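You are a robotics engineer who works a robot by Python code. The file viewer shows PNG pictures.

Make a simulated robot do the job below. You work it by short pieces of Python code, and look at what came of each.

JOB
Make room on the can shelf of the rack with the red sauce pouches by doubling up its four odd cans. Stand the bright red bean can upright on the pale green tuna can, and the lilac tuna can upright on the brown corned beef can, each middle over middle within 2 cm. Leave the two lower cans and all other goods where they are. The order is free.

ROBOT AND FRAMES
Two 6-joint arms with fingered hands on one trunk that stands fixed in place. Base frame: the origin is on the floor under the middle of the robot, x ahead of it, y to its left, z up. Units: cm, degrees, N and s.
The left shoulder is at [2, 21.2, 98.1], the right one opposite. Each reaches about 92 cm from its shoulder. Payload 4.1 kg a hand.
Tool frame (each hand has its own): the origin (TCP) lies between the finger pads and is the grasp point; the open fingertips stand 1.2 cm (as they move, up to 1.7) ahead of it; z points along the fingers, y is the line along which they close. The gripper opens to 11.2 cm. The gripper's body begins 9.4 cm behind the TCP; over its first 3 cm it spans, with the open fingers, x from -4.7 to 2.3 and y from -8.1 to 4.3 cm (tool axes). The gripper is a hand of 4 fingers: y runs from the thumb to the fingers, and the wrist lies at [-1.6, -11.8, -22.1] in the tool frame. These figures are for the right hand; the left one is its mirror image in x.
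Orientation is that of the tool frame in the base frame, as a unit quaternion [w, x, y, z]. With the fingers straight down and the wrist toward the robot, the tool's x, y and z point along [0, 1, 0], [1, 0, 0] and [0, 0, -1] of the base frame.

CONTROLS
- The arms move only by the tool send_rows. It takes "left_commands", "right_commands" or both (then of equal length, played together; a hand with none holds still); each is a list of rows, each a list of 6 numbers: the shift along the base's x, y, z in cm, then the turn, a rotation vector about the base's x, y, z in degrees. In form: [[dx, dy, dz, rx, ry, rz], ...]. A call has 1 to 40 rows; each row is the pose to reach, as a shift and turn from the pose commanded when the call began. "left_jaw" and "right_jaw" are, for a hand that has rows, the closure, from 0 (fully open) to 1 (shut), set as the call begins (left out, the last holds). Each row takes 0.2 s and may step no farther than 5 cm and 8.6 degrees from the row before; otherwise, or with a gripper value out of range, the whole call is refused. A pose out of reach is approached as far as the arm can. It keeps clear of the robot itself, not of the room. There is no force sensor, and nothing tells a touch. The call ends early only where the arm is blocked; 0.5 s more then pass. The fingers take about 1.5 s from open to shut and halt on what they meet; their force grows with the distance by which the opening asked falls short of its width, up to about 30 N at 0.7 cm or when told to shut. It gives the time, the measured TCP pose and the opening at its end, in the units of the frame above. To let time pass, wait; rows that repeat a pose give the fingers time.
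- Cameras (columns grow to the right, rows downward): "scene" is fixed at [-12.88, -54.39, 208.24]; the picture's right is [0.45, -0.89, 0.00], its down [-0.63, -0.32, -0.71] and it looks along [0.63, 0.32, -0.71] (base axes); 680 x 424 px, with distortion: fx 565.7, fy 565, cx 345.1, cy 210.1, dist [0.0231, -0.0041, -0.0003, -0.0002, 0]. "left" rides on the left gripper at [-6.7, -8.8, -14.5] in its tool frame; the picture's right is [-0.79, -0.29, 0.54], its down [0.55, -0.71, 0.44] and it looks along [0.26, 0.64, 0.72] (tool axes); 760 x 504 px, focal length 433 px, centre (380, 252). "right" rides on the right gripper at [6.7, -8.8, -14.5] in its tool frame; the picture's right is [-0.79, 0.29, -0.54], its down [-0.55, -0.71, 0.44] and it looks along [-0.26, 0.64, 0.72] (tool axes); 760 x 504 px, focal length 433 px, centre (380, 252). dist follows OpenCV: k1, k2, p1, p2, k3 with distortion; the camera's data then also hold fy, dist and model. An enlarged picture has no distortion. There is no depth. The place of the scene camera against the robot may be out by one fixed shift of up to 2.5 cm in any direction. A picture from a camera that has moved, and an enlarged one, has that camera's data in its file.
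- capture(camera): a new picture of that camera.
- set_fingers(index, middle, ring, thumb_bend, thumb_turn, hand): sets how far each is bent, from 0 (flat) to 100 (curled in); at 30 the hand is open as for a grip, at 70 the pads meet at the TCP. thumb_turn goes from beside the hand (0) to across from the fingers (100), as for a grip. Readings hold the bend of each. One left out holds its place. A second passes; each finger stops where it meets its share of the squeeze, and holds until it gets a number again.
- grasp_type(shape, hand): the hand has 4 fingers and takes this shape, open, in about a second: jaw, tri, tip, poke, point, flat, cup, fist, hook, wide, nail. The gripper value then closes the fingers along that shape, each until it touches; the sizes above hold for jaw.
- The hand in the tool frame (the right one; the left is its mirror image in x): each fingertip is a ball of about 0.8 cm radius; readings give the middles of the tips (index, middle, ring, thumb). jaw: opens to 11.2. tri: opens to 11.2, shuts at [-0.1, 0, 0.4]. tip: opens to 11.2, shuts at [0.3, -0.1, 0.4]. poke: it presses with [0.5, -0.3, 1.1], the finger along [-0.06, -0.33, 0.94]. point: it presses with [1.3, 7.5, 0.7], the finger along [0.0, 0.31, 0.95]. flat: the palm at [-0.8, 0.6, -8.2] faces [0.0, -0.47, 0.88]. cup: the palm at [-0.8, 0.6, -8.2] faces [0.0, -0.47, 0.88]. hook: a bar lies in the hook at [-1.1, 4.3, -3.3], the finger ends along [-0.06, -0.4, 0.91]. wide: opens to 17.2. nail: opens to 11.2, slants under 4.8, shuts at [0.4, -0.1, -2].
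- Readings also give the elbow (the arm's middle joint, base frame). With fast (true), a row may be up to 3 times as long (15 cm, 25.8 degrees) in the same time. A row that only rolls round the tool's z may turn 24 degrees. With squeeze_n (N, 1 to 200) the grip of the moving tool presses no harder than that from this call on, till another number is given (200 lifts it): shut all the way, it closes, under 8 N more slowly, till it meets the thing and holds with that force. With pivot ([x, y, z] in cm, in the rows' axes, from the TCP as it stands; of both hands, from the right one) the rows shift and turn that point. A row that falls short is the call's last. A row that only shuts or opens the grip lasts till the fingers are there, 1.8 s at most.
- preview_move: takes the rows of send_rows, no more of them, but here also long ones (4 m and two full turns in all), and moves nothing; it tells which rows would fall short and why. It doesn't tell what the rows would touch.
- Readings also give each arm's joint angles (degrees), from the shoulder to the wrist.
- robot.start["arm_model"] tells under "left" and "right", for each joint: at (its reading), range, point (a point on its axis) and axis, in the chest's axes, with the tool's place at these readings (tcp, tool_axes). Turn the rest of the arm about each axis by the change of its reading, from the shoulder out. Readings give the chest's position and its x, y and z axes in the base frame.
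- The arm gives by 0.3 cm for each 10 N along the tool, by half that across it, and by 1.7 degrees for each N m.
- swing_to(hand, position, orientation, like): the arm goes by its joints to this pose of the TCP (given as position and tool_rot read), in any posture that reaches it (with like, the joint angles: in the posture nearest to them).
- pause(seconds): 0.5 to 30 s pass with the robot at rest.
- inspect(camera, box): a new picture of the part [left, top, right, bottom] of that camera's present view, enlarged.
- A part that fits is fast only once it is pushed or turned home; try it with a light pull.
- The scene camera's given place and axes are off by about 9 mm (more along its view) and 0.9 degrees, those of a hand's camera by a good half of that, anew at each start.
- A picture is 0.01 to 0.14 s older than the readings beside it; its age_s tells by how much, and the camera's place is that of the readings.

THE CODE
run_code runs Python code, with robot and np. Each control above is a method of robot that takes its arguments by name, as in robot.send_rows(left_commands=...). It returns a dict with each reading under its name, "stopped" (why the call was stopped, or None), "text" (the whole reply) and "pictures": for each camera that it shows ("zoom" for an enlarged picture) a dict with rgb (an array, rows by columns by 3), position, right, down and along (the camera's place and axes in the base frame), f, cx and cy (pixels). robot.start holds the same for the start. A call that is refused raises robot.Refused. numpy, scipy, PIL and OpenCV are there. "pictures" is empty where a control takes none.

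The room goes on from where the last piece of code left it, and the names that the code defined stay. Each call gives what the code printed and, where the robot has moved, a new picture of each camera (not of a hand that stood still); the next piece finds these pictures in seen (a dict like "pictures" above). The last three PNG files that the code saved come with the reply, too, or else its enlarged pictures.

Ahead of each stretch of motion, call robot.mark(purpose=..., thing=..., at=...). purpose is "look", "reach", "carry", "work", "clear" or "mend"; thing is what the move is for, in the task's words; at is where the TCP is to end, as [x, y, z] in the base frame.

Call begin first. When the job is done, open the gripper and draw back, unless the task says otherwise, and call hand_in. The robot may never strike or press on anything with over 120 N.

Request:
begin()

```text
The code runs in /workdir/runs/start0.
t: 0.0
left_position: [32.1, -0.01, 130.88]
left_tool_rot: [0.0, 0.856, 0.516, -0.002]
left_finger_gap: 11.16
left_shape: jaw
left_bend: [30.0, 30.0, 30.0, 30.0, 97.0]
left_fingertips: [[-1.12, 6.27, 0.52], [1.1, 6.37, 0.33], [3.38, 6.36, -0.02], [-0.04, -6.37, 0.19]]
left_joint angles: [-65.8, 11.7, 0.0, 69.1, -29.3, 85.8, 30.8]
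left_elbow: [6.8, 24.06, 135.33]
right_position: [30.59, -34.86, 128.8]
right_tool_rot: [-0.001, 0.856, 0.517, 0.0]
right_finger_gap: 11.15
right_shape: jaw
right_bend: [30.0, 30.0, 30.0, 30.0, 97.0]
right_fingertips: [[1.16, 6.26, 0.34], [-1.1, 6.41, 0.43], [-3.39, 6.38, 0.0], [0.01, -6.44, 0.23]]
right_joint angles: [-39.6, -13.9, 0.0, 87.5, -49.3, 96.8, 50.7]
right_elbow: [-2.39, -36.69, 131.26]
chest position: [-0.14, 0.02, 98.08]
chest axes: [[1.0, 0.0, 0.0], [0.0, 1.0, 0.0], [0.0, 0.0, 1.0]]
at 0 s; pictures: scene, right, left
```

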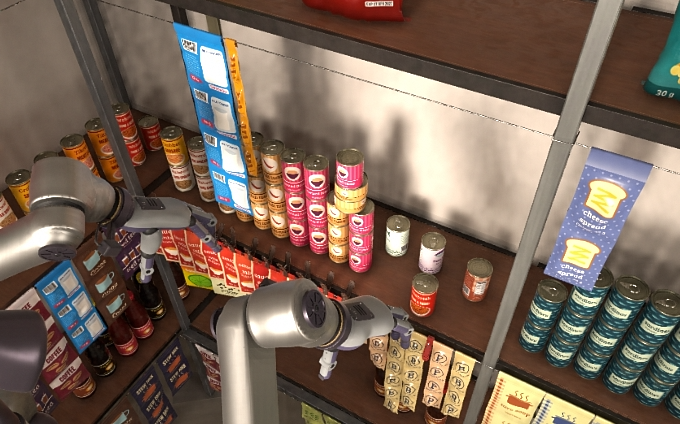

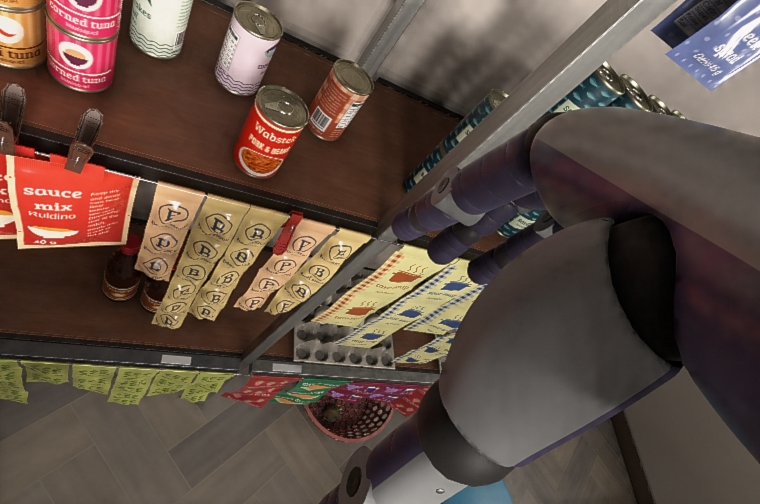

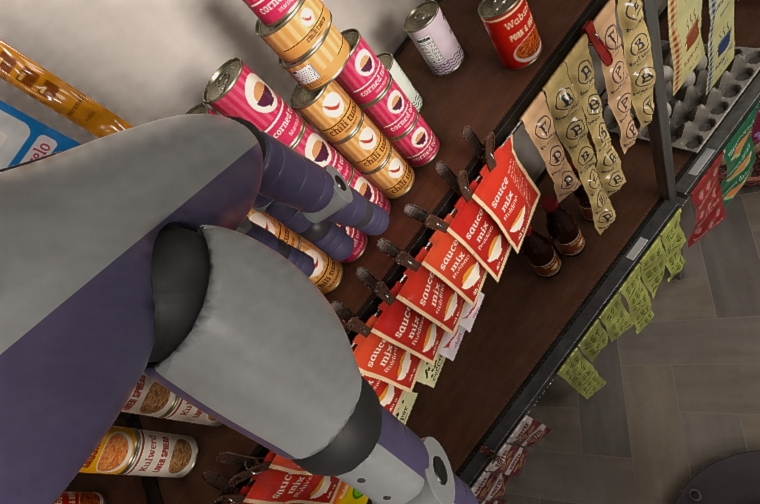

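```python
import numpy as np, json
from PIL import Image
st=robot.start
print(st.keys())
for k,p in st['pictures'].items():
    print(k,{a:(b if a!='rgb' else b.shape) for a,b in p.items()})
print(st['arm_model'])
z1=robot.inspect(camera='scene',box=[370,195,520,330])
z2=robot.inspect(camera='right',box=[110,0,400,200])
z3=robot.inspect(camera='left',box=[350,0,580,150])
for z in (z1,z2,z3):
    print({a:(b if a!='rgb' else b.shape) for a,b in z['pictures']['zoom'].items()})
```

```text
dict_keys(['stopped', 'text', 't', 'left_position', 'left_tool_rot', 'left_finger_gap', 'left_shape', 'left_bend', 'left_fingertips', 'left_joint angles', 'left_elbow', 'right_position', 'right_tool_rot', 'right_finger_gap', 'right_shape', 'right_bend', 'right_fingertips', 'right_joint angles', 'right_elbow', 'chest position', 'chest axes', 'pictures', 'arm_model'])
scene {'position': array([-12.88, -54.39, 208.24]), 'right': array([ 0.4491, -0.8935,  0.    ]), 'down': array([-0.6335, -0.3185, -0.7051]), 'along': array([ 0.63  ,  0.3167, -0.7091]), 'f': 565.7, 'cx': 345.1, 'cy': 210.1, 'fy': 565.0, 'dist': array([ 0.0231, -0.0041, -0.0003, -0.0002,  0.    ]), 'model': 'radial', 'age_s': 0.123, 'rgb': (424, 680, 3)}
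right {'position': array([ 25.92, -24.87, 143.34]), 'right': array([-0.1176, -0.8358,  0.5363]), 'down': array([-0.886 , -0.1556, -0.4368]), 'along': array([ 0.4485, -0.5266, -0.7222]), 'f': 433.0, 'cx': 380.0, 'cy': 252.0, 'age_s': 0.048, 'rgb': (504, 760, 3)}
left {'position': array([ 21.18,  -1.86, 145.51]), 'right': array([-0.6247, -0.5669, -0.537 ]), 'down': array([-0.3687,  0.8204, -0.4371]), 'along': array([ 0.6883, -0.0752, -0.7215]), 'f': 433.0, 'cx': 380.0, 'cy': 252.0, 'age_s': 0.054, 'rgb': (504, 760, 3)}
{'left': {'at': [-65.82, 11.73, 0.0, 69.1, -29.31, 85.82, 30.82], 'range': [[-129.0, 129.0], [-84.0, 118.0], [0.0, 0.0], [2.0, 147.0], [-164.0, 164.0], [-115.0, 115.0], [-172.0, 172.0]], 'point': [[2.0, 15.66, -15.14], [2.0, 21.19, 0.0], [2.93, 23.0, 10.98], [6.56, 23.9, 37.02], [9.95, 18.52, 44.33], [22.45, 6.96, 55.0], [26.18, 4.98, 49.42]], 'axis': [[0.0, 0.3429, 0.9394], [0.9122, 0.3848, -0.1405], [0.0, 0.0, 0.0], [0.9122, 0.3848, -0.1405], [-0.4045, 0.7913, -0.4585], [0.7635, 0.5681, 0.307], [-0.5316, 0.283, 0.7983]], 'slides': [False, False, False, False, False, False, False], 'tcp': [32.12, -0.06, 32.88], 'tool_axes': [[0.4679, 0.8838, -0.0018], [0.8838, -0.4679, 0.0005], [-0.0004, -0.0018, -1.0]]}, 'right': {'at': [-39.62, -13.91, 0.0, 87.47, -49.33, 96.81, 50.73], 'range': [[-129.0, 129.0], [-84.0, 118.0], [0.0, 0.0], [2.0, 147.0], [-164.0, 164.0], [-115.0, 115.0], [-172.0, 172.0]], 'point': [[2.0, -15.66, -15.14], [2.0, -21.19, 0.0], [-0.07, -26.52, 9.6], [-2.17, -37.13, 33.58], [3.67, -34.65, 40.9], [19.35, -30.84, 52.88], [23.08, -32.8, 47.29]], 'axis': [[0.0, 0.3429, -0.9394], [-0.6377, 0.7236, 0.2641], [0.0, 0.0, 0.0], [-0.6377, 0.7236, 0.2641], [0.7388, 0.4776, 0.4755], [-0.2504, 0.8496, -0.4643], [0.5337, -0.279, -0.7984]], 'slides': [False,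 False, False, False, False, False, False], 'tcp': [30.61, -34.85, 30.76], 'tool_axes': [[0.4669, 0.8843, 0.0031], [0.8843, -0.4669, 0.0005], [0.0018, 0.0025, -1.0]]}}
{'position': array([-12.88, -54.39, 208.24]), 'right': array([ 0.4491, -0.8935,  0.    ]), 'down': array([-0.6335, -0.3185, -0.7051]), 'along': array([ 0.63  ,  0.3167, -0.7091]), 'f': 1773.5, 'cx': 27.2, 'cy': 47.2, 'age_s': 0.123, 'rgb': (423, 680, 3)}
{'position': array([ 25.92, -24.87, 143.34]), 'right': array([-0.1176, -0.8358,  0.5363]), 'down': array([-0.886 , -0.1556, -0.4368]), 'along': array([ 0.4485, -0.5266, -0.7222]), 'f': 1091.1, 'cx': 695.0, 'cy': 635.0, 'age_s': 0.048, 'rgb': (504, 760, 3)}
{'position': array([ 21.18,  -1.86, 145.51]), 'right': array([-0.6247, -0.5669, -0.537 ]), 'down': array([-0.3687,  0.8204, -0.4371]), 'along': array([ 0.6883, -0.0752, -0.7215]), 'f': 1430.7, 'cx': 99.1, 'cy': 832.7, 'age_s': 0.054, 'rgb': (504, 760, 3)}
at 0 s; pictures: 002_zoom.png, 003_zoom.png, 004_zoom.png
```

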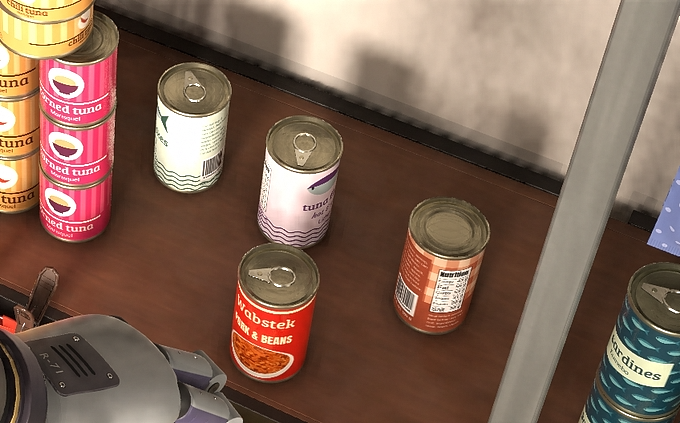

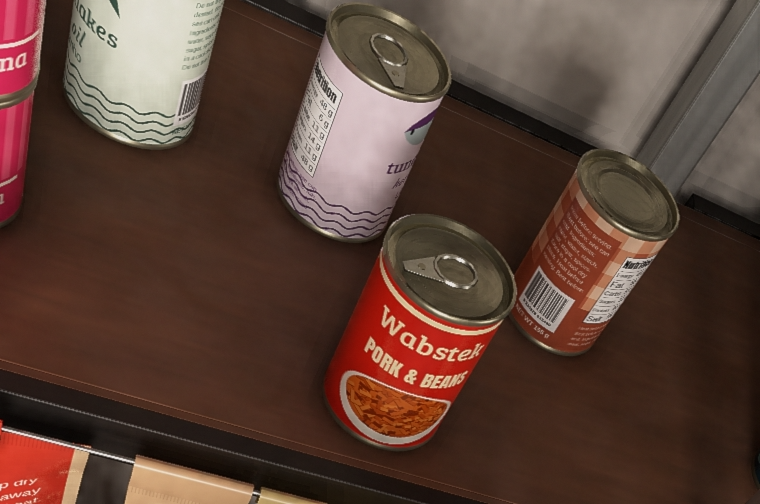

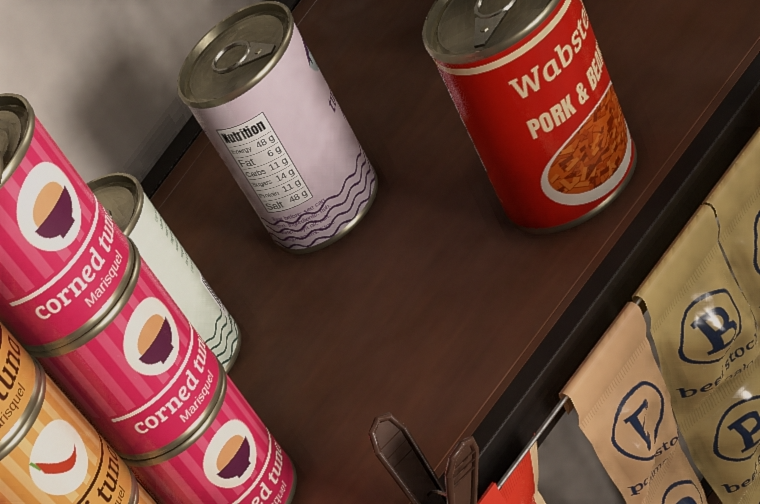

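```python
import cv2
def ray(p,u,v):
    if 'dist' in p and p.get('dist') is not None:
        K=np.array([[p['f'],0,p['cx']],[0,p.get('fy',p['f']),p['cy']],[0,0,1.]])
        a,b=cv2.undistortPoints(np.array([[[u,v]]],float),K,np.array(p['dist'],float))[0,0]
    else:
        a,b=(u-p['cx'])/p['f'],(v-p['cy'])/p['f']
    d=np.array(p['along'])+a*np.array(p['right'])+b*np.array(p['down'])
    return np.array(p['position'],float),d/np.linalg.norm(d)
def tri(obs):
    A=np.zeros((3,3));b=np.zeros(3);R=[ray(*o) for o in obs]
    for o,d in R:
        M=np.eye(3)-np.outer(d,d);A+=M;b+=M@o
    x=np.linalg.solve(A,b)
    return x.round(2),[round(float(np.linalg.norm(np.cross(x-o,d))),2) for o,d in R]
def onz(p,u,v,z):
    o,d=ray(p,u,v);return (o+d*(z-o[2])/d[2]).round(2)
def proj(p,X):
    X=np.atleast_2d(X)-p['position']
    a=X@p['right']/(X@p['along']);b=X@p['down']/(X@p['along'])
    if p.get('dist') is not None:
        k=p['dist'];r2=a*a+b*b;s=1+k[0]*r2+k[1]*r2*r2
        a,b=a*s+2*k[2]*a*b+k[3]*(r2+2*a*a),b*s+k[2]*(r2+2*b*b)+2*k[3]*a*b
    return np.c_[p['cx']+p['f']*a,p['cy']+p.get('fy',p['f'])*b]
S1,R1,L1=[z['pictures']['zoom'] for z in (z1,z2,z3)]
S0,R0,L0=[st['pictures'][k] for k in('scene','right','left')]
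print('lilac',tri([(S1,304,143),(R1,389,52),(L1,236,54)]),tri([(R1,389,52),(L1,236,54)]),tri([(S1,304,143),(R1,389,52)]))
print('red',tri([(S1,278,274),(R1,449,268)]))
print('brown',tri([(S1,449,227),(R1,628,194)]))
print('green',tri([(S1,194,88),(L1,103,208)]))
for k,p in (('scene',S0),('right',R0),('left',L0)):
    Image.fromarray(p['rgb']).resize((p['rgb'].shape[1]*2,p['rgb'].shape[0]*2),Image.LANCZOS).save(f'{k}_big.png')
```

```text
lilac (array([ 69.3 , -34.62, 114.84]), [0.8, 0.54, 0.57]) (array([ 67.31, -33.92, 115.69]), [0.05, 0.05]) (array([ 71.01, -34.43, 113.58]), [0.44, 0.44])
red (array([ 59.03, -36.9 , 113.92]), [0.32, 0.32])
brown (array([ 68.  , -45.89, 113.84]), [0.39, 0.39])
green (array([ 69.78, -26.21, 115.91]), [0.85, 0.85])
at 0 s; pictures: scene_big.png, right_big.png, left_big.png
```

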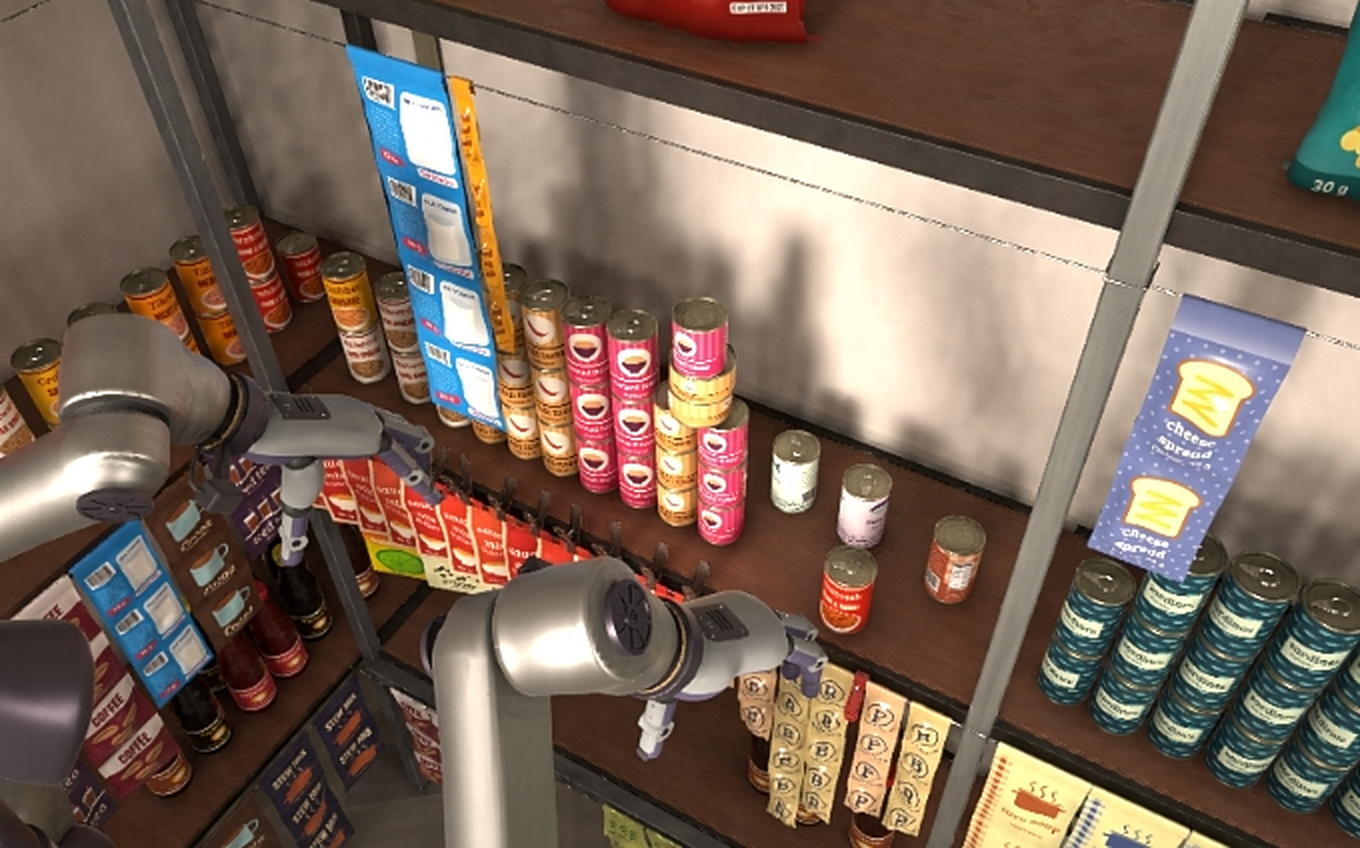

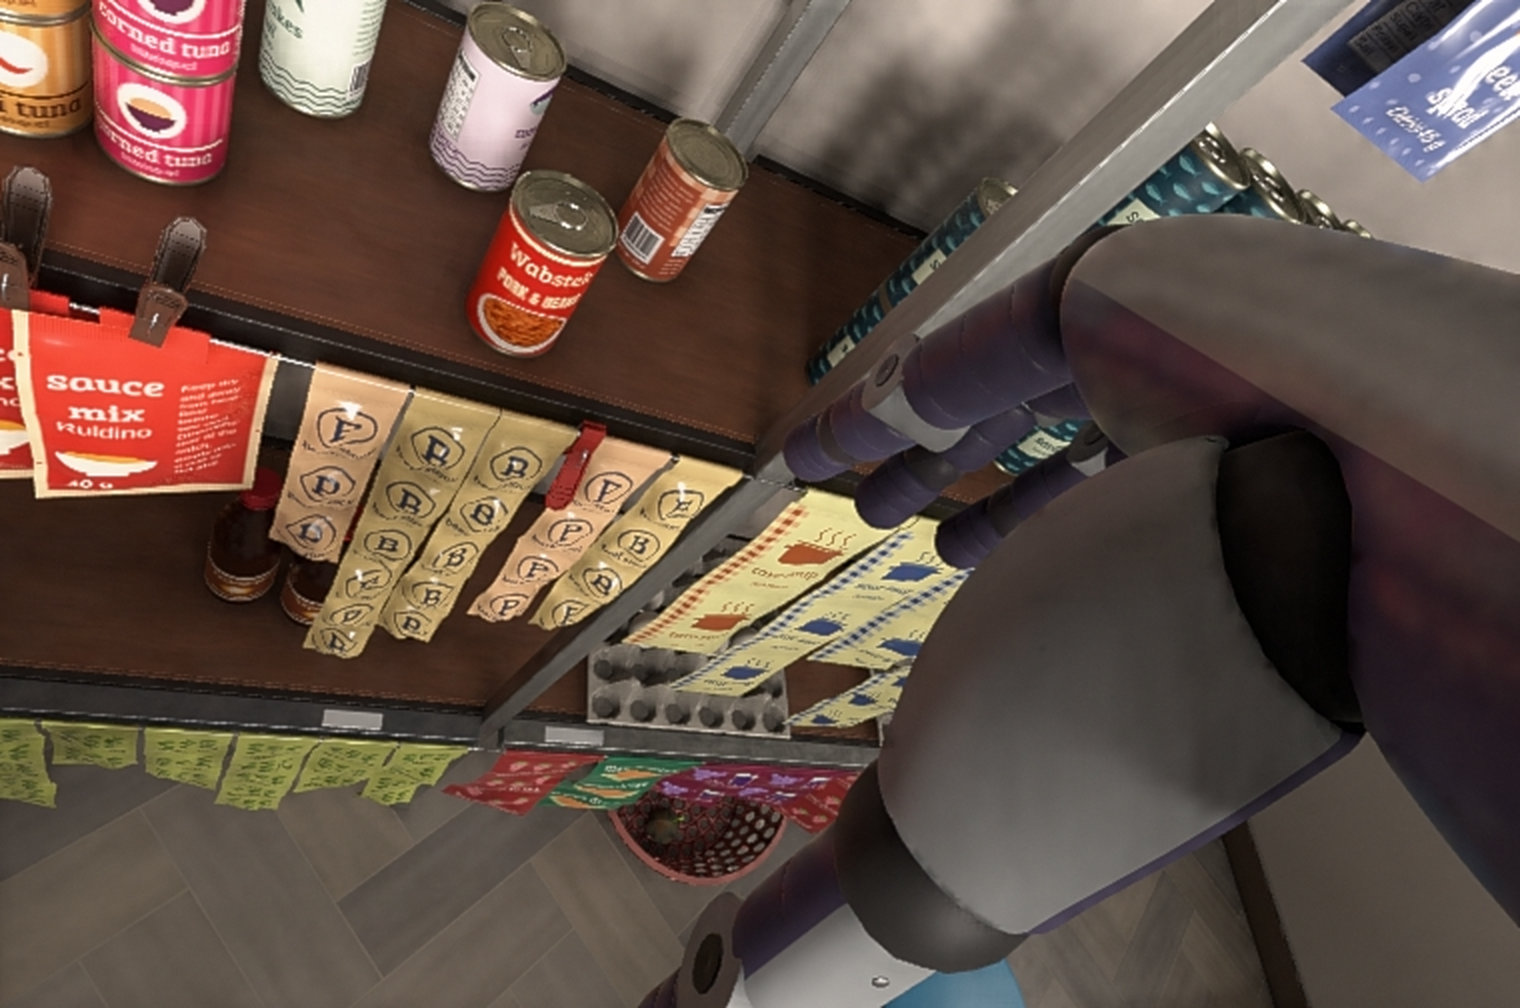

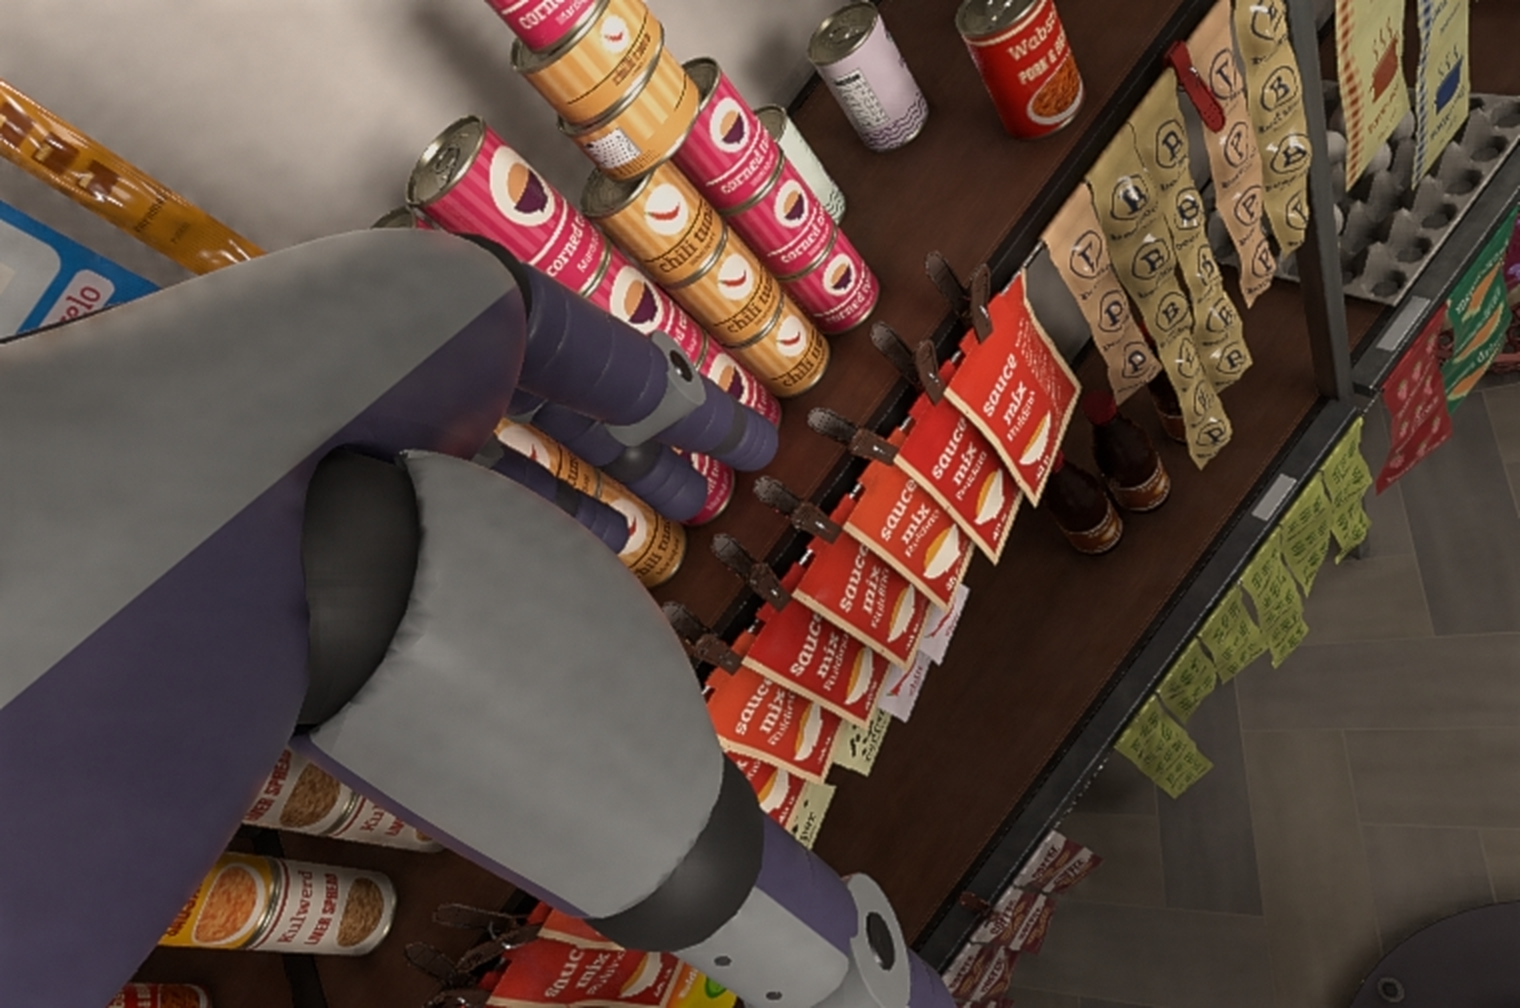

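```python
def zoom(cam,box,name=None):
    p=robot.inspect(camera=cam,box=box)['pictures']['zoom']
    if name: Image.fromarray(p['rgb']).save(name)
    return p
Sa=zoom('scene',[300,290,420,390],'a.png')
Sb=zoom('scene',[120,200,240,300],'b.png')
from scipy.spatial.transform import Rotation as Rot
def Rq(q): return Rot.from_quat([q[1],q[2],q[3],q[0]]).as_matrix()
for h,p in (('right',Sa),('left',Sb)):
    T=np.array(st[h+'_position'])+np.array(st[h+'_fingertips'])@Rq(st[h+'_tool_rot']).T
    print(h,T.round(2),proj(p,T).round(0))
```

```text
right [[ 36.67 -36.75 128.45]
 [ 35.75 -38.82 128.36]
 [ 34.66 -40.83 128.79]
 [ 24.89 -31.85 128.58]] [[444. 155.]
 [483. 196.]
 [521. 233.]
 [190. 349.]]
left [[ 3.7120e+01 -3.9300e+00  1.3035e+02]
 [ 3.8250e+01 -2.0100e+00  1.3053e+02]
 [ 3.9300e+01  1.0000e-02  1.3088e+02]
 [ 2.6450e+01  2.9300e+00  1.3070e+02]] [[509. 210.]
 [487. 174.]
 [463. 138.]
 [216. 324.]]
at 0 s; pictures: a.png, b.png
```

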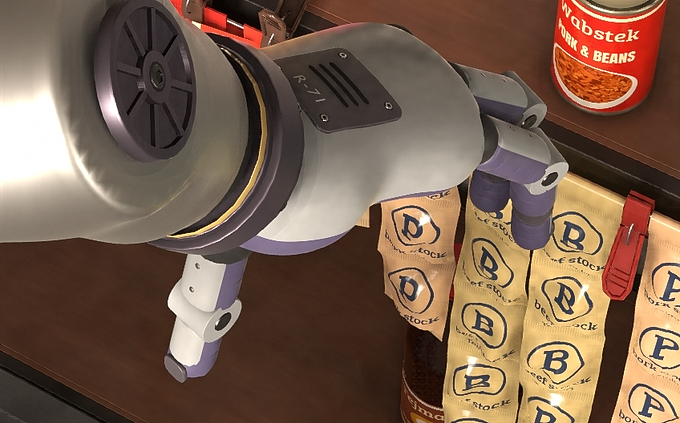

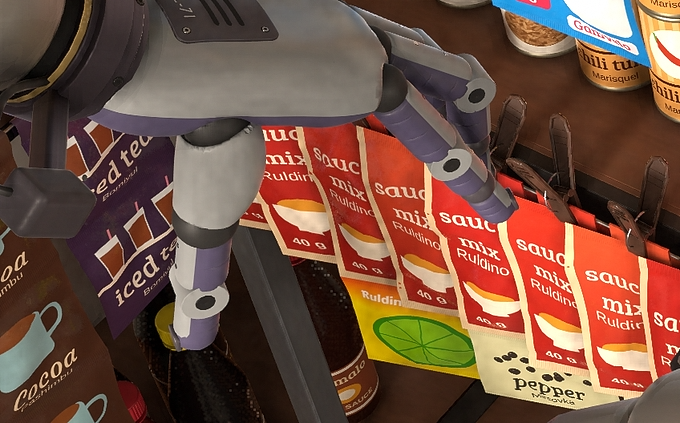

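```python
Sc=zoom('scene',[360,320,500,424],'a.png')
Rc=zoom('right',[120,170,390,340],'b.png')
Lc=zoom('left',[490,0,760,240],'c.png')
```

```text
at 0 s; pictures: a.png, b.png, c.png
```

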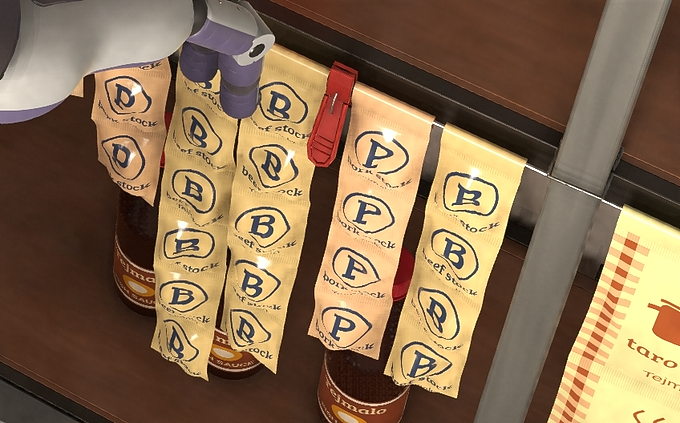

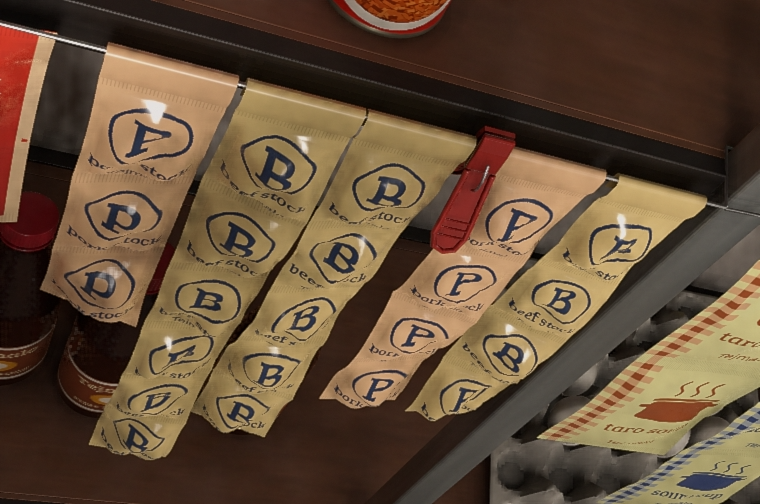

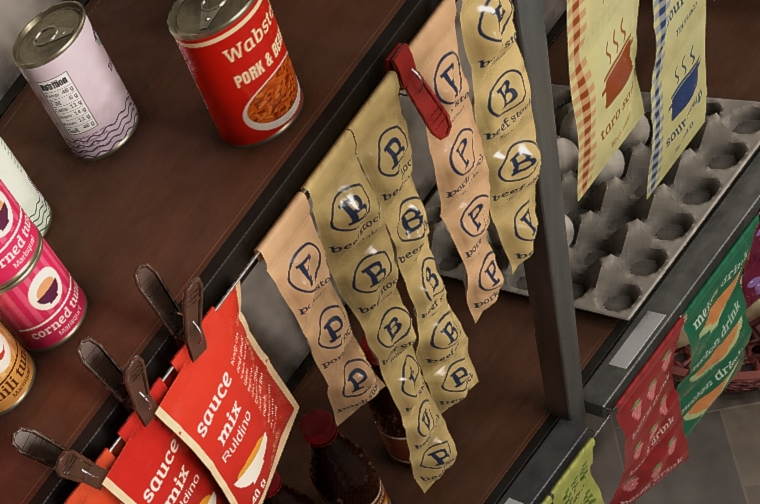

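```python
Sd=zoom('scene',[378,208,452,280],'d.png')
Se=zoom('scene',[400,250,500,322],'e.png')
Rd=zoom('right',[220,50,385,185],'f.png')
```

```text
at 0 s; pictures: d.png, e.png, f.png
```

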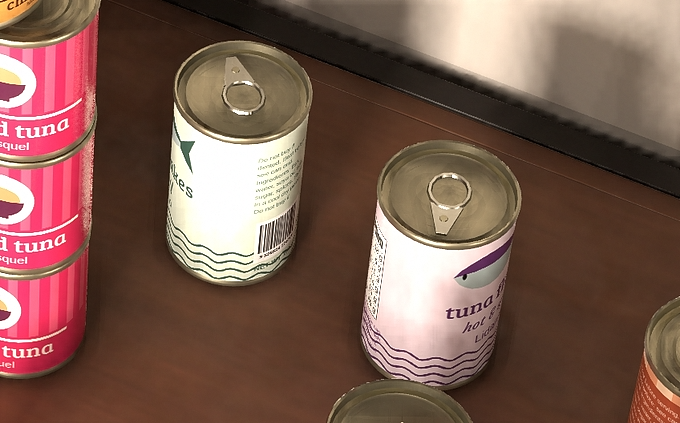

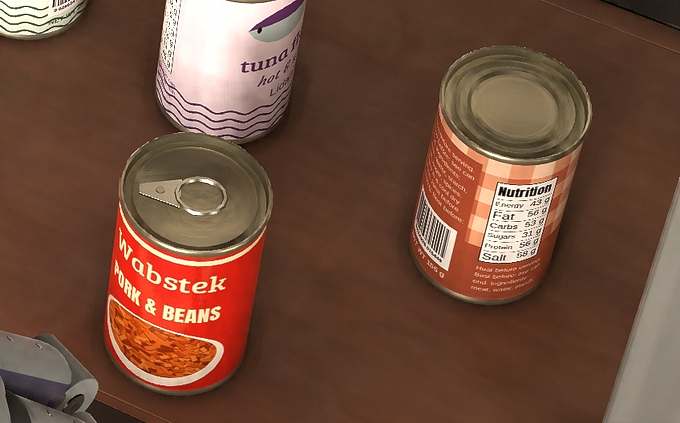

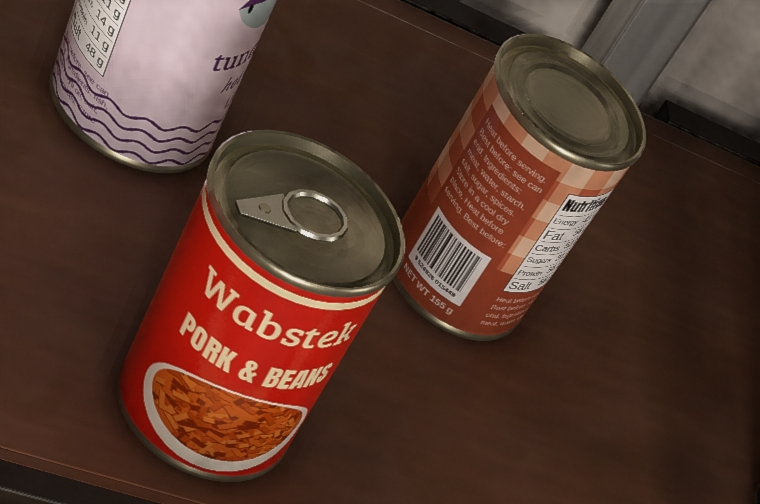

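```python
from scipy.optimize import least_squares
def corr(p,c):
    # c: rotation (deg) and shift (cm) in the camera's own axes
    M=np.c_[p['right'],p['down'],p['along']]
    U,_,Vt=np.linalg.svd(M);M=U@Vt
    M2=M@Rot.from_rotvec(np.radians(c[:3])).as_matrix()
    q=dict(p);q['right'],q['down'],q['along']=M2.T;q['position']=np.array(p['position'])+M@c[3:]
    return q
views={'Sa':('s',Sa),'Sb':('s',Sb),'Sc':('s',Sc),'Sd':('s',Sd),'Se':('s',Se),'S1':('s',S1),'Rc':('r',Rc),'Rd':('r',Rd),'R1':('r',R1),'Lc':('l',Lc),'L1':('l',L1)}
pts=[[('Sc',435,116),('Rc',606,171)],[('Sc',446,123),('Rc',620,175)],[('Sc',527,159),('Rc',708,196)],
[('Sc',320,166),('Rc',446,252),('Lc',443,138)],[('Sc',151,347),('Rc',89,445),('Lc',424,493)],
[('Sc',153,205),('Rc',137,326),('Lc',385,385)],[('Sc',99,163),('Rc',41,289),('Lc',338,425)],
[('Rc',108,43),('Lc',257,251)],[('Rc',239,76),('Lc',303,190)],[('Rc',367,110),('Lc',349,128)],
[('Sc',308,333),('Rc',320,398),('Lc',474,322)],[('Sc',384,373),('Rc',405,411),('Lc',513,274)],
[('Sc',368,213),('Rc',464,283),('Lc',462,153)],[('Sc',356,268),('Rc',419,335),('Lc',476,215)],[('Sc',454,254),('Rc',560,301),('Lc',507,93)],[('Sc',283,103),('Rc',389,188),('Lc',392,151)]]
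rims=[('green',1,'Sd',[(174,86),(236,41),(312,96),(248,143)]),('green',0,'Sd',[(233,287)]),
('lilac',1,'Sd',[(377,188),(443,140),(522,200),(455,248)]),('lilac',0,'Se',[(232,143)]),
('red',1,'Se',[(119,187),(189,133),(272,199),(200,256)]),('red',0,'Se',[(178,395)]),
('brown',1,'Se',[(439,97),(508,46),(592,112),(522,164)]),('brown',0,'Se',[(490,304)]),
('red',1,'Rd',[(207,178),(258,130),(405,245),(348,295)]),('red',0,'Rd',[(232,482)]),
('brown',1,'Rd',[(495,65),(530,34),(646,135),(608,170)]),('brown',0,'Rd',[(478,341)]),('lilac',0,'Rd',[(165,172)]),
('lilac',1,'R1',[(327,27),(357,4),(451,76),(420,101)]),('green',0,'R1',[(152,149),(65,85)]),
('lilac',1,'L1',[(179,85),(270,1),(293,22),(200,107)]),('lilac',0,'L1',[(305,252)]),('red',1,'L1',[(423,35),(455,63)]),('red',0,'L1',[(545,233),(636,165)]),
('green',1,'L1',[(122,174),(143,200)]),('green',0,'L1',[(241,340)])]
def tips(r,h): return np.array(r[h+'_position'])+np.array(r[h+'_fingertips'])@Rq(r[h+'_tool_rot']).T
TR,TL=tips(st,'right'),tips(st,'left')
known=[('Sa',532,231,TR[2]),('Sa',489,193,TR[1]),('Sa',194,358,TR[3]),('Sb',499,205,TL[0]),('Sb',196,333,TL[3])]
names=['green','lilac','red','brown']
def unpack(x):
    C={'s':x[0:6],'r':x[6:12],'l':x[12:18]};z0=x[18]
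    cans={n:x[19+4*i:23+4*i] for i,n in enumerate(names)}
    return C,z0,cans,x[35:].reshape(-1,3)
def rimres(p,can,z,uv):
    out=[]
    for u,v in uv:
        def f(u,v):
            o,d=ray(p,u,v);X=o+d*(z-o[2])/d[2];return np.hypot(X[0]-can[0],X[1]-can[1])-can[2]
        f0=f(u,v);g=np.hypot(f(u+1,v)-f0,f(u,v+1)-f0);out.append(f0/g)
    return out
def res(x):
    C,z0,cans,P=unpack(x);V={k:corr(p,C[c]) for k,(c,p) in views.items()};r=[]
    for X,ob in zip(P,pts):
        for k,u,v in ob: r+=list((proj(V[k],X)[0]-[u,v])/2)
    for n,top,k,uv in rims: r+=[e/1.5 for e in rimres(V[k],cans[n],z0+top*cans[n][3],uv)]
    for k,u,v,X in known: r+=list((proj(V[k],X)[0]-[u,v])/4)
    r+=list(C['s']/[.55,.55,.55,1.3,1.3,1.6])+list(C['r']/[.3,.3,.3,.3,.3,.4])+list(C['l']/[.3,.3,.3,.3,.3,.4])
    return np.array(r)
x0=np.r_[np.zeros(18),106.5,[68,-26,2.7,8.8],[67.5,-34,2.7,8.8],[57,-36.5,2.7,8.8],[66,-45,2.7,8.8],np.ravel([tri([(views[k][1],u,v) for k,u,v in ob])[0] for ob in pts])]
sol=least_squares(res,x0,loss='soft_l1')
C,z0,cans,P=unpack(sol.x)
np.set_printoptions(suppress=True,precision=2,linewidth=150)
print(C,z0,cans,P,sep='\n');print(sol.fun.round(1))
cov=np.linalg.inv(sol.jac.T@sol.jac);print(np.sqrt(np.diag(cov))[:35])
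```

```text
{'s': array([-0.35,  0.1 ,  0.74, -0.03, -0.12,  2.24]), 'r': array([ 0.34, -0.18,  0.51, -0.08,  0.27,  0.03]), 'l': array([-0.71, -0.24,  0.15, -0.41, -0.08, -0.1 ])}
105.90531534011238
{'green': array([ 71.21, -25.64,   2.62,   8.36]), 'lilac': array([ 69.77, -34.46,   2.66,   8.31]), 'red': array([ 58.3 , -36.82,   2.67,   8.34]), 'brown': array([ 66.91, -45.61,   2.68,   8.37])}
[[ 51.53 -46.08 105.95]
 [ 51.41 -46.69 105.99]
 [ 51.18 -50.85 106.08]
 [ 49.93 -41.33 100.08]
 [ 52.16 -32.31  67.18]
 [ 51.58 -31.88  85.75]
 [ 53.   -27.84  85.42]
 [ 52.7  -27.66 105.69]
 [ 52.15 -31.76 106.14]
 [ 51.89 -36.24 106.1 ]
 [ 51.25 -42.04  79.62]
 [ 50.83 -46.78  79.67]
 [ 50.94 -43.99  95.7 ]
 [ 50.87 -43.99  89.77]
 [ 50.59 -48.77  95.84]
 [ 51.42 -38.48 101.86]]
[-0.1  0.3  0.  -0.3  0.  -0.1 -0.   0.1  0.  -0.1 -0.   0.1  0.7 -0.1 -1.7 -0.4  1.4 -0.4 -0.   0.1 -0.  -0.2  0.2  0.   0.   0.3 -0.2 -0.2 -0.
 -0.3  0.  -1.   0.3  0.4  0.2  0.6 -0.   0.2 -0.4 -0.2 -0.1  0.5 -0.8 -0.4 -0.   0.3 -0.5 -0.2 -0.  -0.   0.  -0.3  0.3  0.2 -0.2  0.1  0.3  0.1
 -0.4  0.   0.  -0.1 -0.  -0.1  0.3  0.1 -0.1  0.1  0.1  0.  -0.1  0.  -0.2 -0.2  0.6  0.2 -0.2  0.3 -0.1  0.1  0.2  0.  -0.2  0.   0.1  1.   0.1
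  0.1  0.8  0.   0.3  0.2 -0.3 -0.1 -0.7 -0.5 -0.8 -0.2 -0.1 -0.2 -0.6 -0.2  0.2 -0.4  0.3  0.5  0.5 -0.2  0.7  0.2  0.5  0.3  0.   0.1  0.4  0.5
 -0.2 -0.6  0.   0.5 -1.  -0.9  1.4 -0.4  0.5 -0.7 -0.   1.  -1.1  0.1 -0.9 -0.2 -0.3 -0.2  0.1  0.6  0.3 -0.2 -0.6 -0.7  1.   0.3 -0.8 -0.6  0.2
  1.3 -0.  -0.1  1.4  1.1 -0.6  1.7 -0.3  0.9  0.1 -2.4 -0.8  0.5 -1.4 -0.3 -0.3]
[0.26 0.32 0.23 0.54 0.45 0.44 0.26 0.25 0.23 0.23 0.17 0.24 0.34 0.27 0.23 0.26 0.26 0.25 0.49 0.45 0.22 0.04 0.1  0.43 0.22 0.03 0.08 0.35 0.19
 0.03 0.11 0.42 0.24 0.03 0.09]
at 0 s; pictures: none, as the robot has not moved
```

```python
Sf=zoom('scene',[300,135,440,285],'a.png')
Sg=zoom('scene',[440,0,680,230],'b.png')
Rf=zoom('right',[0,0,200,130],'c.png')
cS=lambda p:corr(p,C['s']); cR=lambda p:corr(p,C['r']); cL=lambda p:corr(p,C['l'])
def big(u,v): return ((u+.5)/2-.5,(v+.5)/2-.5)
def onx(p,u,v,x):
    o,d=ray(p,u,v);return (o+d*(x-o[0])/d[0]).round(2)
print('front edge',[onz(cR(R0),*big(u,v),z0) for u,v in [(60,240),(400,335),(750,445)]])
print('back edge',[onz(cS(S0),*big(u,v),z0) for u,v in [(780,415),(900,465),(1030,520)]])
print('post',[onz(cS(S0),*big(u,v),z0) for u,v in [(967,725),(995,735)]])
print('pink bottom front',onz(cS(S0),*big(718,545),z0),onz(cR(R0),*big(175,184),z0))
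```

```text
front edge [array([ 55.98, -17.45, 105.91]), array([ 55.28, -31.15, 105.91]), array([ 53.3 , -51.71, 105.91])]
back edge [array([ 82.96, -19.01, 105.91]), array([ 81.38, -35.27, 105.91]), array([ 79.69, -51.37, 105.91])]
post [array([ 51.24, -52.34, 105.91]), array([ 51.38, -55.09, 105.91])]
pink bottom front [ 60.88 -20.77 105.91] [ 60.92 -20.79 105.91]
at 0 s; pictures: a.png, b.png, c.png
```

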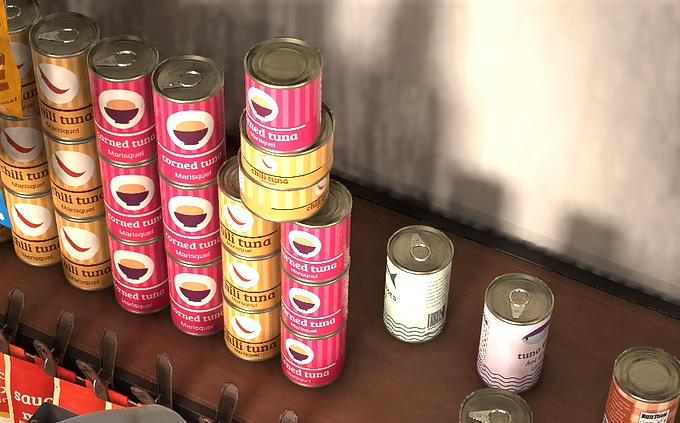

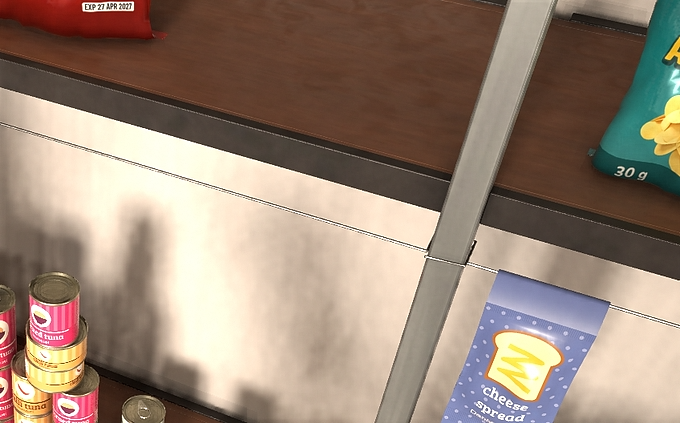

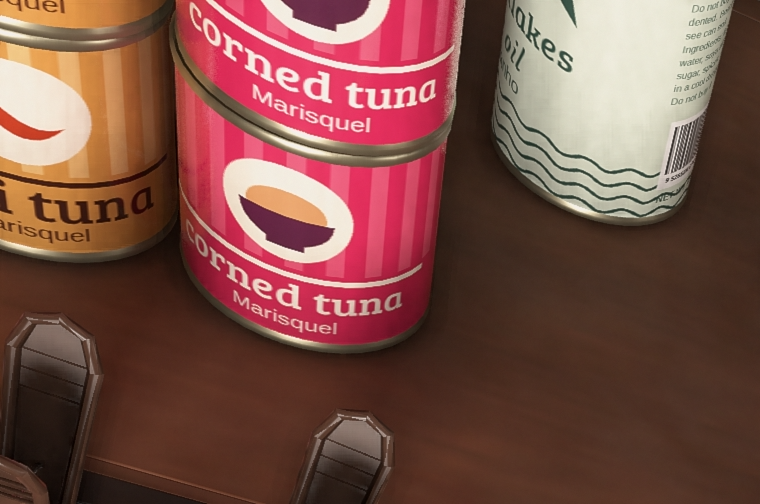

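```python
def fitcyl(obs,x0):
    def r(x):
        out=[]
        for p,k,uv in obs: out+=rimres(p,x,z0+k*x[3],uv)
        return out
    s=least_squares(r,x0);return s.x,s.fun.round(1)
pk=fitcyl([(cR(Rf),0,[(330,352),(250,333),(400,337),(187,270)]),(cR(Rf),1,[(365,166),(250,131),(430,153)]),(cS(Sf),0,[(312,387)]),(cS(Sf),3,[(351,202),(320,227)]),(cS(Sf),1,[(315,340)]),(cS(Sf),2,[(315,287)])],[63.6,-19.6,2.9,5.6]);print(pk)
for z in (126,127,128,130,131,132): print(z,onz(cS(Sf),333,128,z),onz(cS(Sf),239,125,z))
print('top pink',[onz(cS(Sf),284,62,z) for z in (134,136,138)])
print('wire',onx(cS(Sg),426,256,51.3),onx(cS(Sg),466,264,51.1),onx(cS(Sg),0,124,53.5))
print('upper shelf',onx(cS(Sg),440,212,52.5),onx(cS(Sg),448,182,52.5),onx(cS(Sg),0,88,55))
print('cheese',onx(cS(S0),*big(1088,545),50.5),onx(cS(S0),*big(1183,297),50.5),onx(cS(S0),*big(1180,582),50.5))
print('clips',tri([(cR(R0),*big(188,218)),(cL(L0),*big(935,252))]),tri([(cR(R0),*big(28,168)),(cL(L0),*big(880,321))]))
print('sardine',onz(cS(S0),*big(1062,703),z0))
```

```text
(array([ 63.21, -19.96,   2.58,   5.97]), array([-1. ,  2.6, -4.8, -1.7,  3. ,  1.4,  3.1, -1.6,  2.6, -6.1, -0.4, -1.9]))
126 [ 69.48 -18.58 126.  ] [ 66.74 -12.09 126.  ]
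127 [ 68.47 -19.01 127.  ] [ 65.77 -12.61 127.  ]
128 [ 67.47 -19.45 128.  ] [ 64.8  -13.12 128.  ]
130 [ 65.47 -20.31 130.  ] [ 62.86 -14.15 130.  ]
131 [ 64.47 -20.75 131.  ] [ 61.9  -14.66 131.  ]
132 [ 63.46 -21.18 132.  ] [ 60.93 -15.18 132.  ]
top pink [array([ 66.22, -16.1 , 134.  ]), array([ 64.08, -17.13, 136.  ]), array([ 61.95, -18.16, 138.  ])]
wire [ 51.3  -51.86 161.3 ] [ 51.1  -54.5  161.66] [ 53.5  -17.36 161.46]
upper shelf [ 52.5  -51.82 164.22] [ 52.5  -51.72 166.62] [ 55.   -16.66 163.73]
cheese [ 50.5  -56.68 137.63] [ 50.5  -56.57 162.06] [ 50.5  -63.65 137.01]
clips (array([ 54.24, -22.05, 111.19]), [0.08, 0.08]) (array([ 54.52, -17.02, 111.31]), [0.01, 0.01])
sardine [ 57.74 -60.12 105.91]
at 0 s; pictures: none, as the robot has not moved
```

```python
def Rpt(psi,th):
    a,t=np.radians([psi,th])
    z=np.array([np.cos(t)*np.cos(a),np.cos(t)*np.sin(a),-np.sin(t)]);y=np.array([np.sin(a),-np.cos(a),0])
    return np.c_[np.cross(y,z),y,z]
AM=st['arm_model']['right'];CH=np.array(st['chest position'])
def fk(q):
    R=np.eye(3);t=np.zeros(3);P=[]
    for i in range(7):
        p=np.array(AM['point'][i]);P.append(R@p+t+CH)
        if i==2: continue
        ax=np.array(AM['axis'][i]);Ri=Rot.from_rotvec(ax/np.linalg.norm(ax)*np.radians(q[i]-AM['at'][i])).as_matrix()
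        t=t+R@(p-Ri@p);R=R@Ri
    return R@np.array(AM['tcp'])+t+CH,R@np.array(AM['tool_axes']).T,P
def ik(p,R,q0):
    def r(q):
        a,b,_=fk(q);return np.r_[a-p,np.degrees(Rot.from_matrix(b@R.T).as_rotvec())*.3,q[2]]
    s=least_squares(r,q0);return s.x,np.linalg.norm(s.fun)
def seg(a,b,r0,r1,n=6): return [np.r_[np.array(a)+(np.array(b)-np.array(a))*s,r0+(r1-r0)*s] for s in np.linspace(0,1,n)]
def handmodel(gap,ring=None):
    h=gap/2+.8;S={}
    for nm,x in (('index',1.1),('middle',-1.1),('ring',-3.4)):
        hh=h if (nm!='ring' or ring is None) else ring
        k=6.9-(6.4-hh)*.5
        S[nm]=seg([x,hh,.4],[x,k,-3.6],.9,1.2)+seg([x,k,-3.6],[x,3.3,-8],1.2,1.4)
    k=-6.0+(6.4-h)*.6
    S['thumb']=seg([0,-h,.3],[0,k,-3.2],.9,1.3)+seg([0,k,-3.2],[0,-4,-10],1.3,2.2)
    S['palm']=sum([seg([x,2.2,-9],[x,-4,-13],2.1,2.4) for x in (0.3,-1.3,-2.9)],[])
    S['wrist']=seg([-1.6,-6.8,-15.5],[-1.6,-11.8,-22.1],4.6,5.2)
    S['cam']=seg([6.7,-8.8,-14.5],[2,-8,-16],2.5,1.5)
    return {k:np.array(v) for k,v in S.items()}
H=8.35
OB={'pink':(63.3,-19.9,2.7,z0,124),'flat':(63.8,-17.2,3.5,124,131),'top':(63.8,-17.2,2.8,131,137.5),'post':(52.6,-53.7,2.0,0,200),'clip':(54,-22,1.5,100,111.5),'sard':(60.5,-61,3.2,z0,130),'rpost':(79.5,-55,2,0,200)}
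def canob(n,xy=None,lv=0,top=None):
    c=cans[n] if xy is None else xy
    return (c[0],c[1],2.67,z0+lv*H,z0+(top or lv+1)*H)
def clear(p,R,gap,obs,ring=None,held=None):
    out={}
    M=handmodel(gap,ring)
    for part,S in M.items():
        W=S[:,:3]@R.T+p
        for n,(x,y,r,a,b) in obs.items():
            dr=np.hypot(W[:,0]-x,W[:,1]-y)-r;dz=np.maximum(a-W[:,2],W[:,2]-b)
            d=np.where((dr>0)&(dz>0),np.hypot(dr,dz),np.maximum(dr,dz))-S[:,3]
            if n not in out or d.min()<out[n][0]: out[n]=(round(float(d.min()),1),part)
        for n,d in (('wall',81.4+(W[:,1]+35)*.1-W[:,0]-S[:,3]),('shelf',W[:,2]-z0-S[:,3])):
            if n not in out or d.min()<out[n][0]: out[n]=(round(float(d.min()),1),part)
    return sorted(out.items(),key=lambda e:e[1][0])
q0=np.array(st['right_joint angles'])
G=2.9
cases={'pick red':('red',0,{**OB,**{n:canob(n) for n in('green','lilac','brown')}},(25,35,45)),
'on green':('green',1,{**OB,**{n:canob(n) for n in('lilac','brown')}},(50,60,70)),
'pick lilac':('lilac',0,{**OB,'green':canob('green',top=2),'brown':canob('brown')},(15,25,35,45)),
'on brown':('brown',1,{**OB,'green':canob('green',top=2)},(5,15,25))}
for k,(n,lv,obs,ps) in cases.items():
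    for th in (30,40):
        for psi in ps:
            p=np.r_[cans[n][:2],z0+(lv+1)*H-G];R=Rpt(psi,th);q,e=ik(p,R,q0)
            print(k,psi,th,q.round(0),round(e,2),fk(q)[2][3].round(0),clear(p,R,8,obs,ring=6.4)[:3])
```

```text
pick red 25 30 [  9.   6.  -0. 101.  93. -14. -38.] 0.0 [  9. -35. 132.] [('shelf', (1.4, 'ring')), ('brown', (3.9, 'index')), ('post', (6.2, 'ring'))]
pick red 35 30 [ 13.   6.   0. 101.  78.  -1. -28.] 0.98 [  9. -35. 132.] [('shelf', (1.4, 'ring')), ('brown', (3.1, 'ring')), ('post', (5.7, 'palm'))]
pick red 45 30 [ 13.   6.  -0. 115. -44. -10.  89.] 0.0 [  9. -35. 132.] [('shelf', (1.4, 'ring')), ('brown', (2.5, 'ring')), ('post', (4.7, 'palm'))]
pick red 25 40 [   9.    5.    0.  119. -117.   20.  170.] 0.0 [  8. -35. 132.] [('shelf', (1.7, 'ring')), ('brown', (3.9, 'index')), ('post', (6.2, 'ring'))]
pick red 35 40 [  18.    5.   -0.  113. -143.    3.  185.] 0.0 [  8. -36. 132.] [('shelf', (1.7, 'ring')), ('brown', (3.4, 'ring')), ('post', (6.0, 'palm'))]
pick red 45 40 [  8.   6.  -0. 108. -35.   5.  77.] 0.0 [ 10. -35. 132.] [('shelf', (1.7, 'ring')), ('brown', (2.6, 'ring')), ('post', (5.1, 'palm'))]
on green 50 30 [ -6.  24.  -0.  76. -21.  16.  72.] 0.0 [ 20. -30. 129.] [('pink', (1.0, 'thumb')), ('lilac', (3.0, 'ring')), ('flat', (3.6, 'thumb'))]
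on green 60 30 [-2. 29. -0. 58. 12. 32. 36.] 0.0 [ 23. -31. 127.] [('pink', (1.4, 'thumb')), ('lilac', (3.7, 'ring')), ('flat', (4.2, 'thumb'))]
on green 70 30 [ 2. 36.  0. 41. 23. 50. 23.] 0.0 [ 26. -32. 124.] [('pink', (1.6, 'thumb')), ('lilac', (4.2, 'ring')), ('wall', (4.3, 'ring'))]
on green 50 40 [ -9.  27.   0.  67. -27.  30.  71.] 0.0 [ 22. -29. 129.] [('pink', (1.0, 'thumb')), ('flat', (3.2, 'thumb')), ('lilac', (3.3, 'ring'))]
on green 60 40 [-6. 31. -0. 52. -4. 41. 44.] 0.0 [ 24. -29. 127.] [('pink', (1.4, 'thumb')), ('flat', (3.9, 'thumb')), ('lilac', (4.1, 'ring'))]
on green 70 40 [-2. 39.  0. 31. 10. 58. 29.] 0.0 [ 28. -29. 123.] [('pink', (1.6, 'thumb')), ('wall', (4.4, 'ring')), ('flat', (4.6, 'thumb'))]
pick lilac 15 30 [   3.   22.   -0.  104. -122.   34.  187.] 0.0 [ 19. -33. 129.] [('brown', (-0.6, 'ring')), ('green', (1.2, 'thumb')), ('shelf', (1.4, 'ring'))]
pick lilac 25 30 [   9.   21.    0.  101. -137.   20.  194.] 0.0 [ 18. -35. 129.] [('brown', (-0.7, 'ring')), ('shelf', (1.4, 'ring')), ('green', (1.9, 'thumb'))]
pick lilac 35 30 [  15.   22.   -0.   88.  178.    0. -129.] 0.35 [ 18. -37. 128.] [('brown', (-0.8, 'ring')), ('shelf', (1.4, 'ring')), ('green', (2.6, 'thumb'))]
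pick lilac 45 30 [  7.  22.  -0.  93. -42.  -3.  90.] 0.0 [ 19. -34. 128.] [('brown', (-1.3, 'ring')), ('shelf', (1.4, 'ring')), ('green', (3.4, 'thumb'))]
pick lilac 15 40 [ -3.  24.  -0.  97. -97.  38. 159.] 0.0 [ 20. -32. 129.] [('brown', (-0.7, 'ring')), ('green', (1.2, 'thumb')), ('shelf', (1.7, 'ring'))]
pick lilac 25 40 [  2.  22.  -0.  97. -99.  25. 153.] 0.0 [ 19. -33. 129.] [('brown', (-0.8, 'ring')), ('shelf', (1.7, 'ring')), ('green', (1.9, 'thumb'))]
pick lilac 35 40 [  5.  22.   0.  95. -92.  13. 140.] 0.0 [ 19. -34. 129.] [('brown', (-0.8, 'ring')), ('shelf', (1.7, 'ring')), ('green', (2.6, 'thumb'))]
pick lilac 45 40 [  3.  24.  -0.  84. -33.  13.  76.] 0.0 [ 20. -33. 128.] [('brown', (-1.1, 'ring')), ('shelf', (1.7, 'ring')), ('green', (3.5, 'thumb'))]
on brown 5 30 [  5.  17.   0.  93. -99.  36. 163.] 0.0 [ 16. -34. 130.] [('post', (3.2, 'palm')), ('sard', (4.0, 'ring')), ('rpost', (9.3, 'index'))]
on brown 15 30 [ 10.  15.  -0.  93. -98.  22. 156.] 0.0 [ 15. -35. 130.] [('post', (2.6, 'palm')), ('sard', (3.9, 'ring')), ('rpost', (8.7, 'index'))]
on brown 25 30 [ 12.  16.   0.  90. -80.  11. 134.] 0.0 [ 15. -36. 130.] [('post', (1.5, 'palm')), ('sard', (3.8, 'ring')), ('rpost', (8.3, 'index'))]
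on brown 5 40 [  0.  21.  -0.  81. -77.  45. 137.] 0.0 [ 18. -33. 130.] [('post', (3.6, 'palm')), ('sard', (3.9, 'ring')), ('rpost', (9.2, 'index'))]
on brown 15 40 [  3.  19.  -0.  81. -70.  34. 123.] 0.0 [ 17. -34. 130.] [('post', (3.1, 'palm')), ('sard', (3.8, 'ring')), ('rpost', (8.6, 'index'))]
on brown 25 40 [  5.  19.   0.  76. -50.  28.  99.] 0.0 [ 17. -34. 130.] [('post', (2.2, 'palm')), ('sard', (3.9, 'ring')), ('rpost', (8.2, 'index'))]
at 0 s; pictures: none, as the robot has not moved
```

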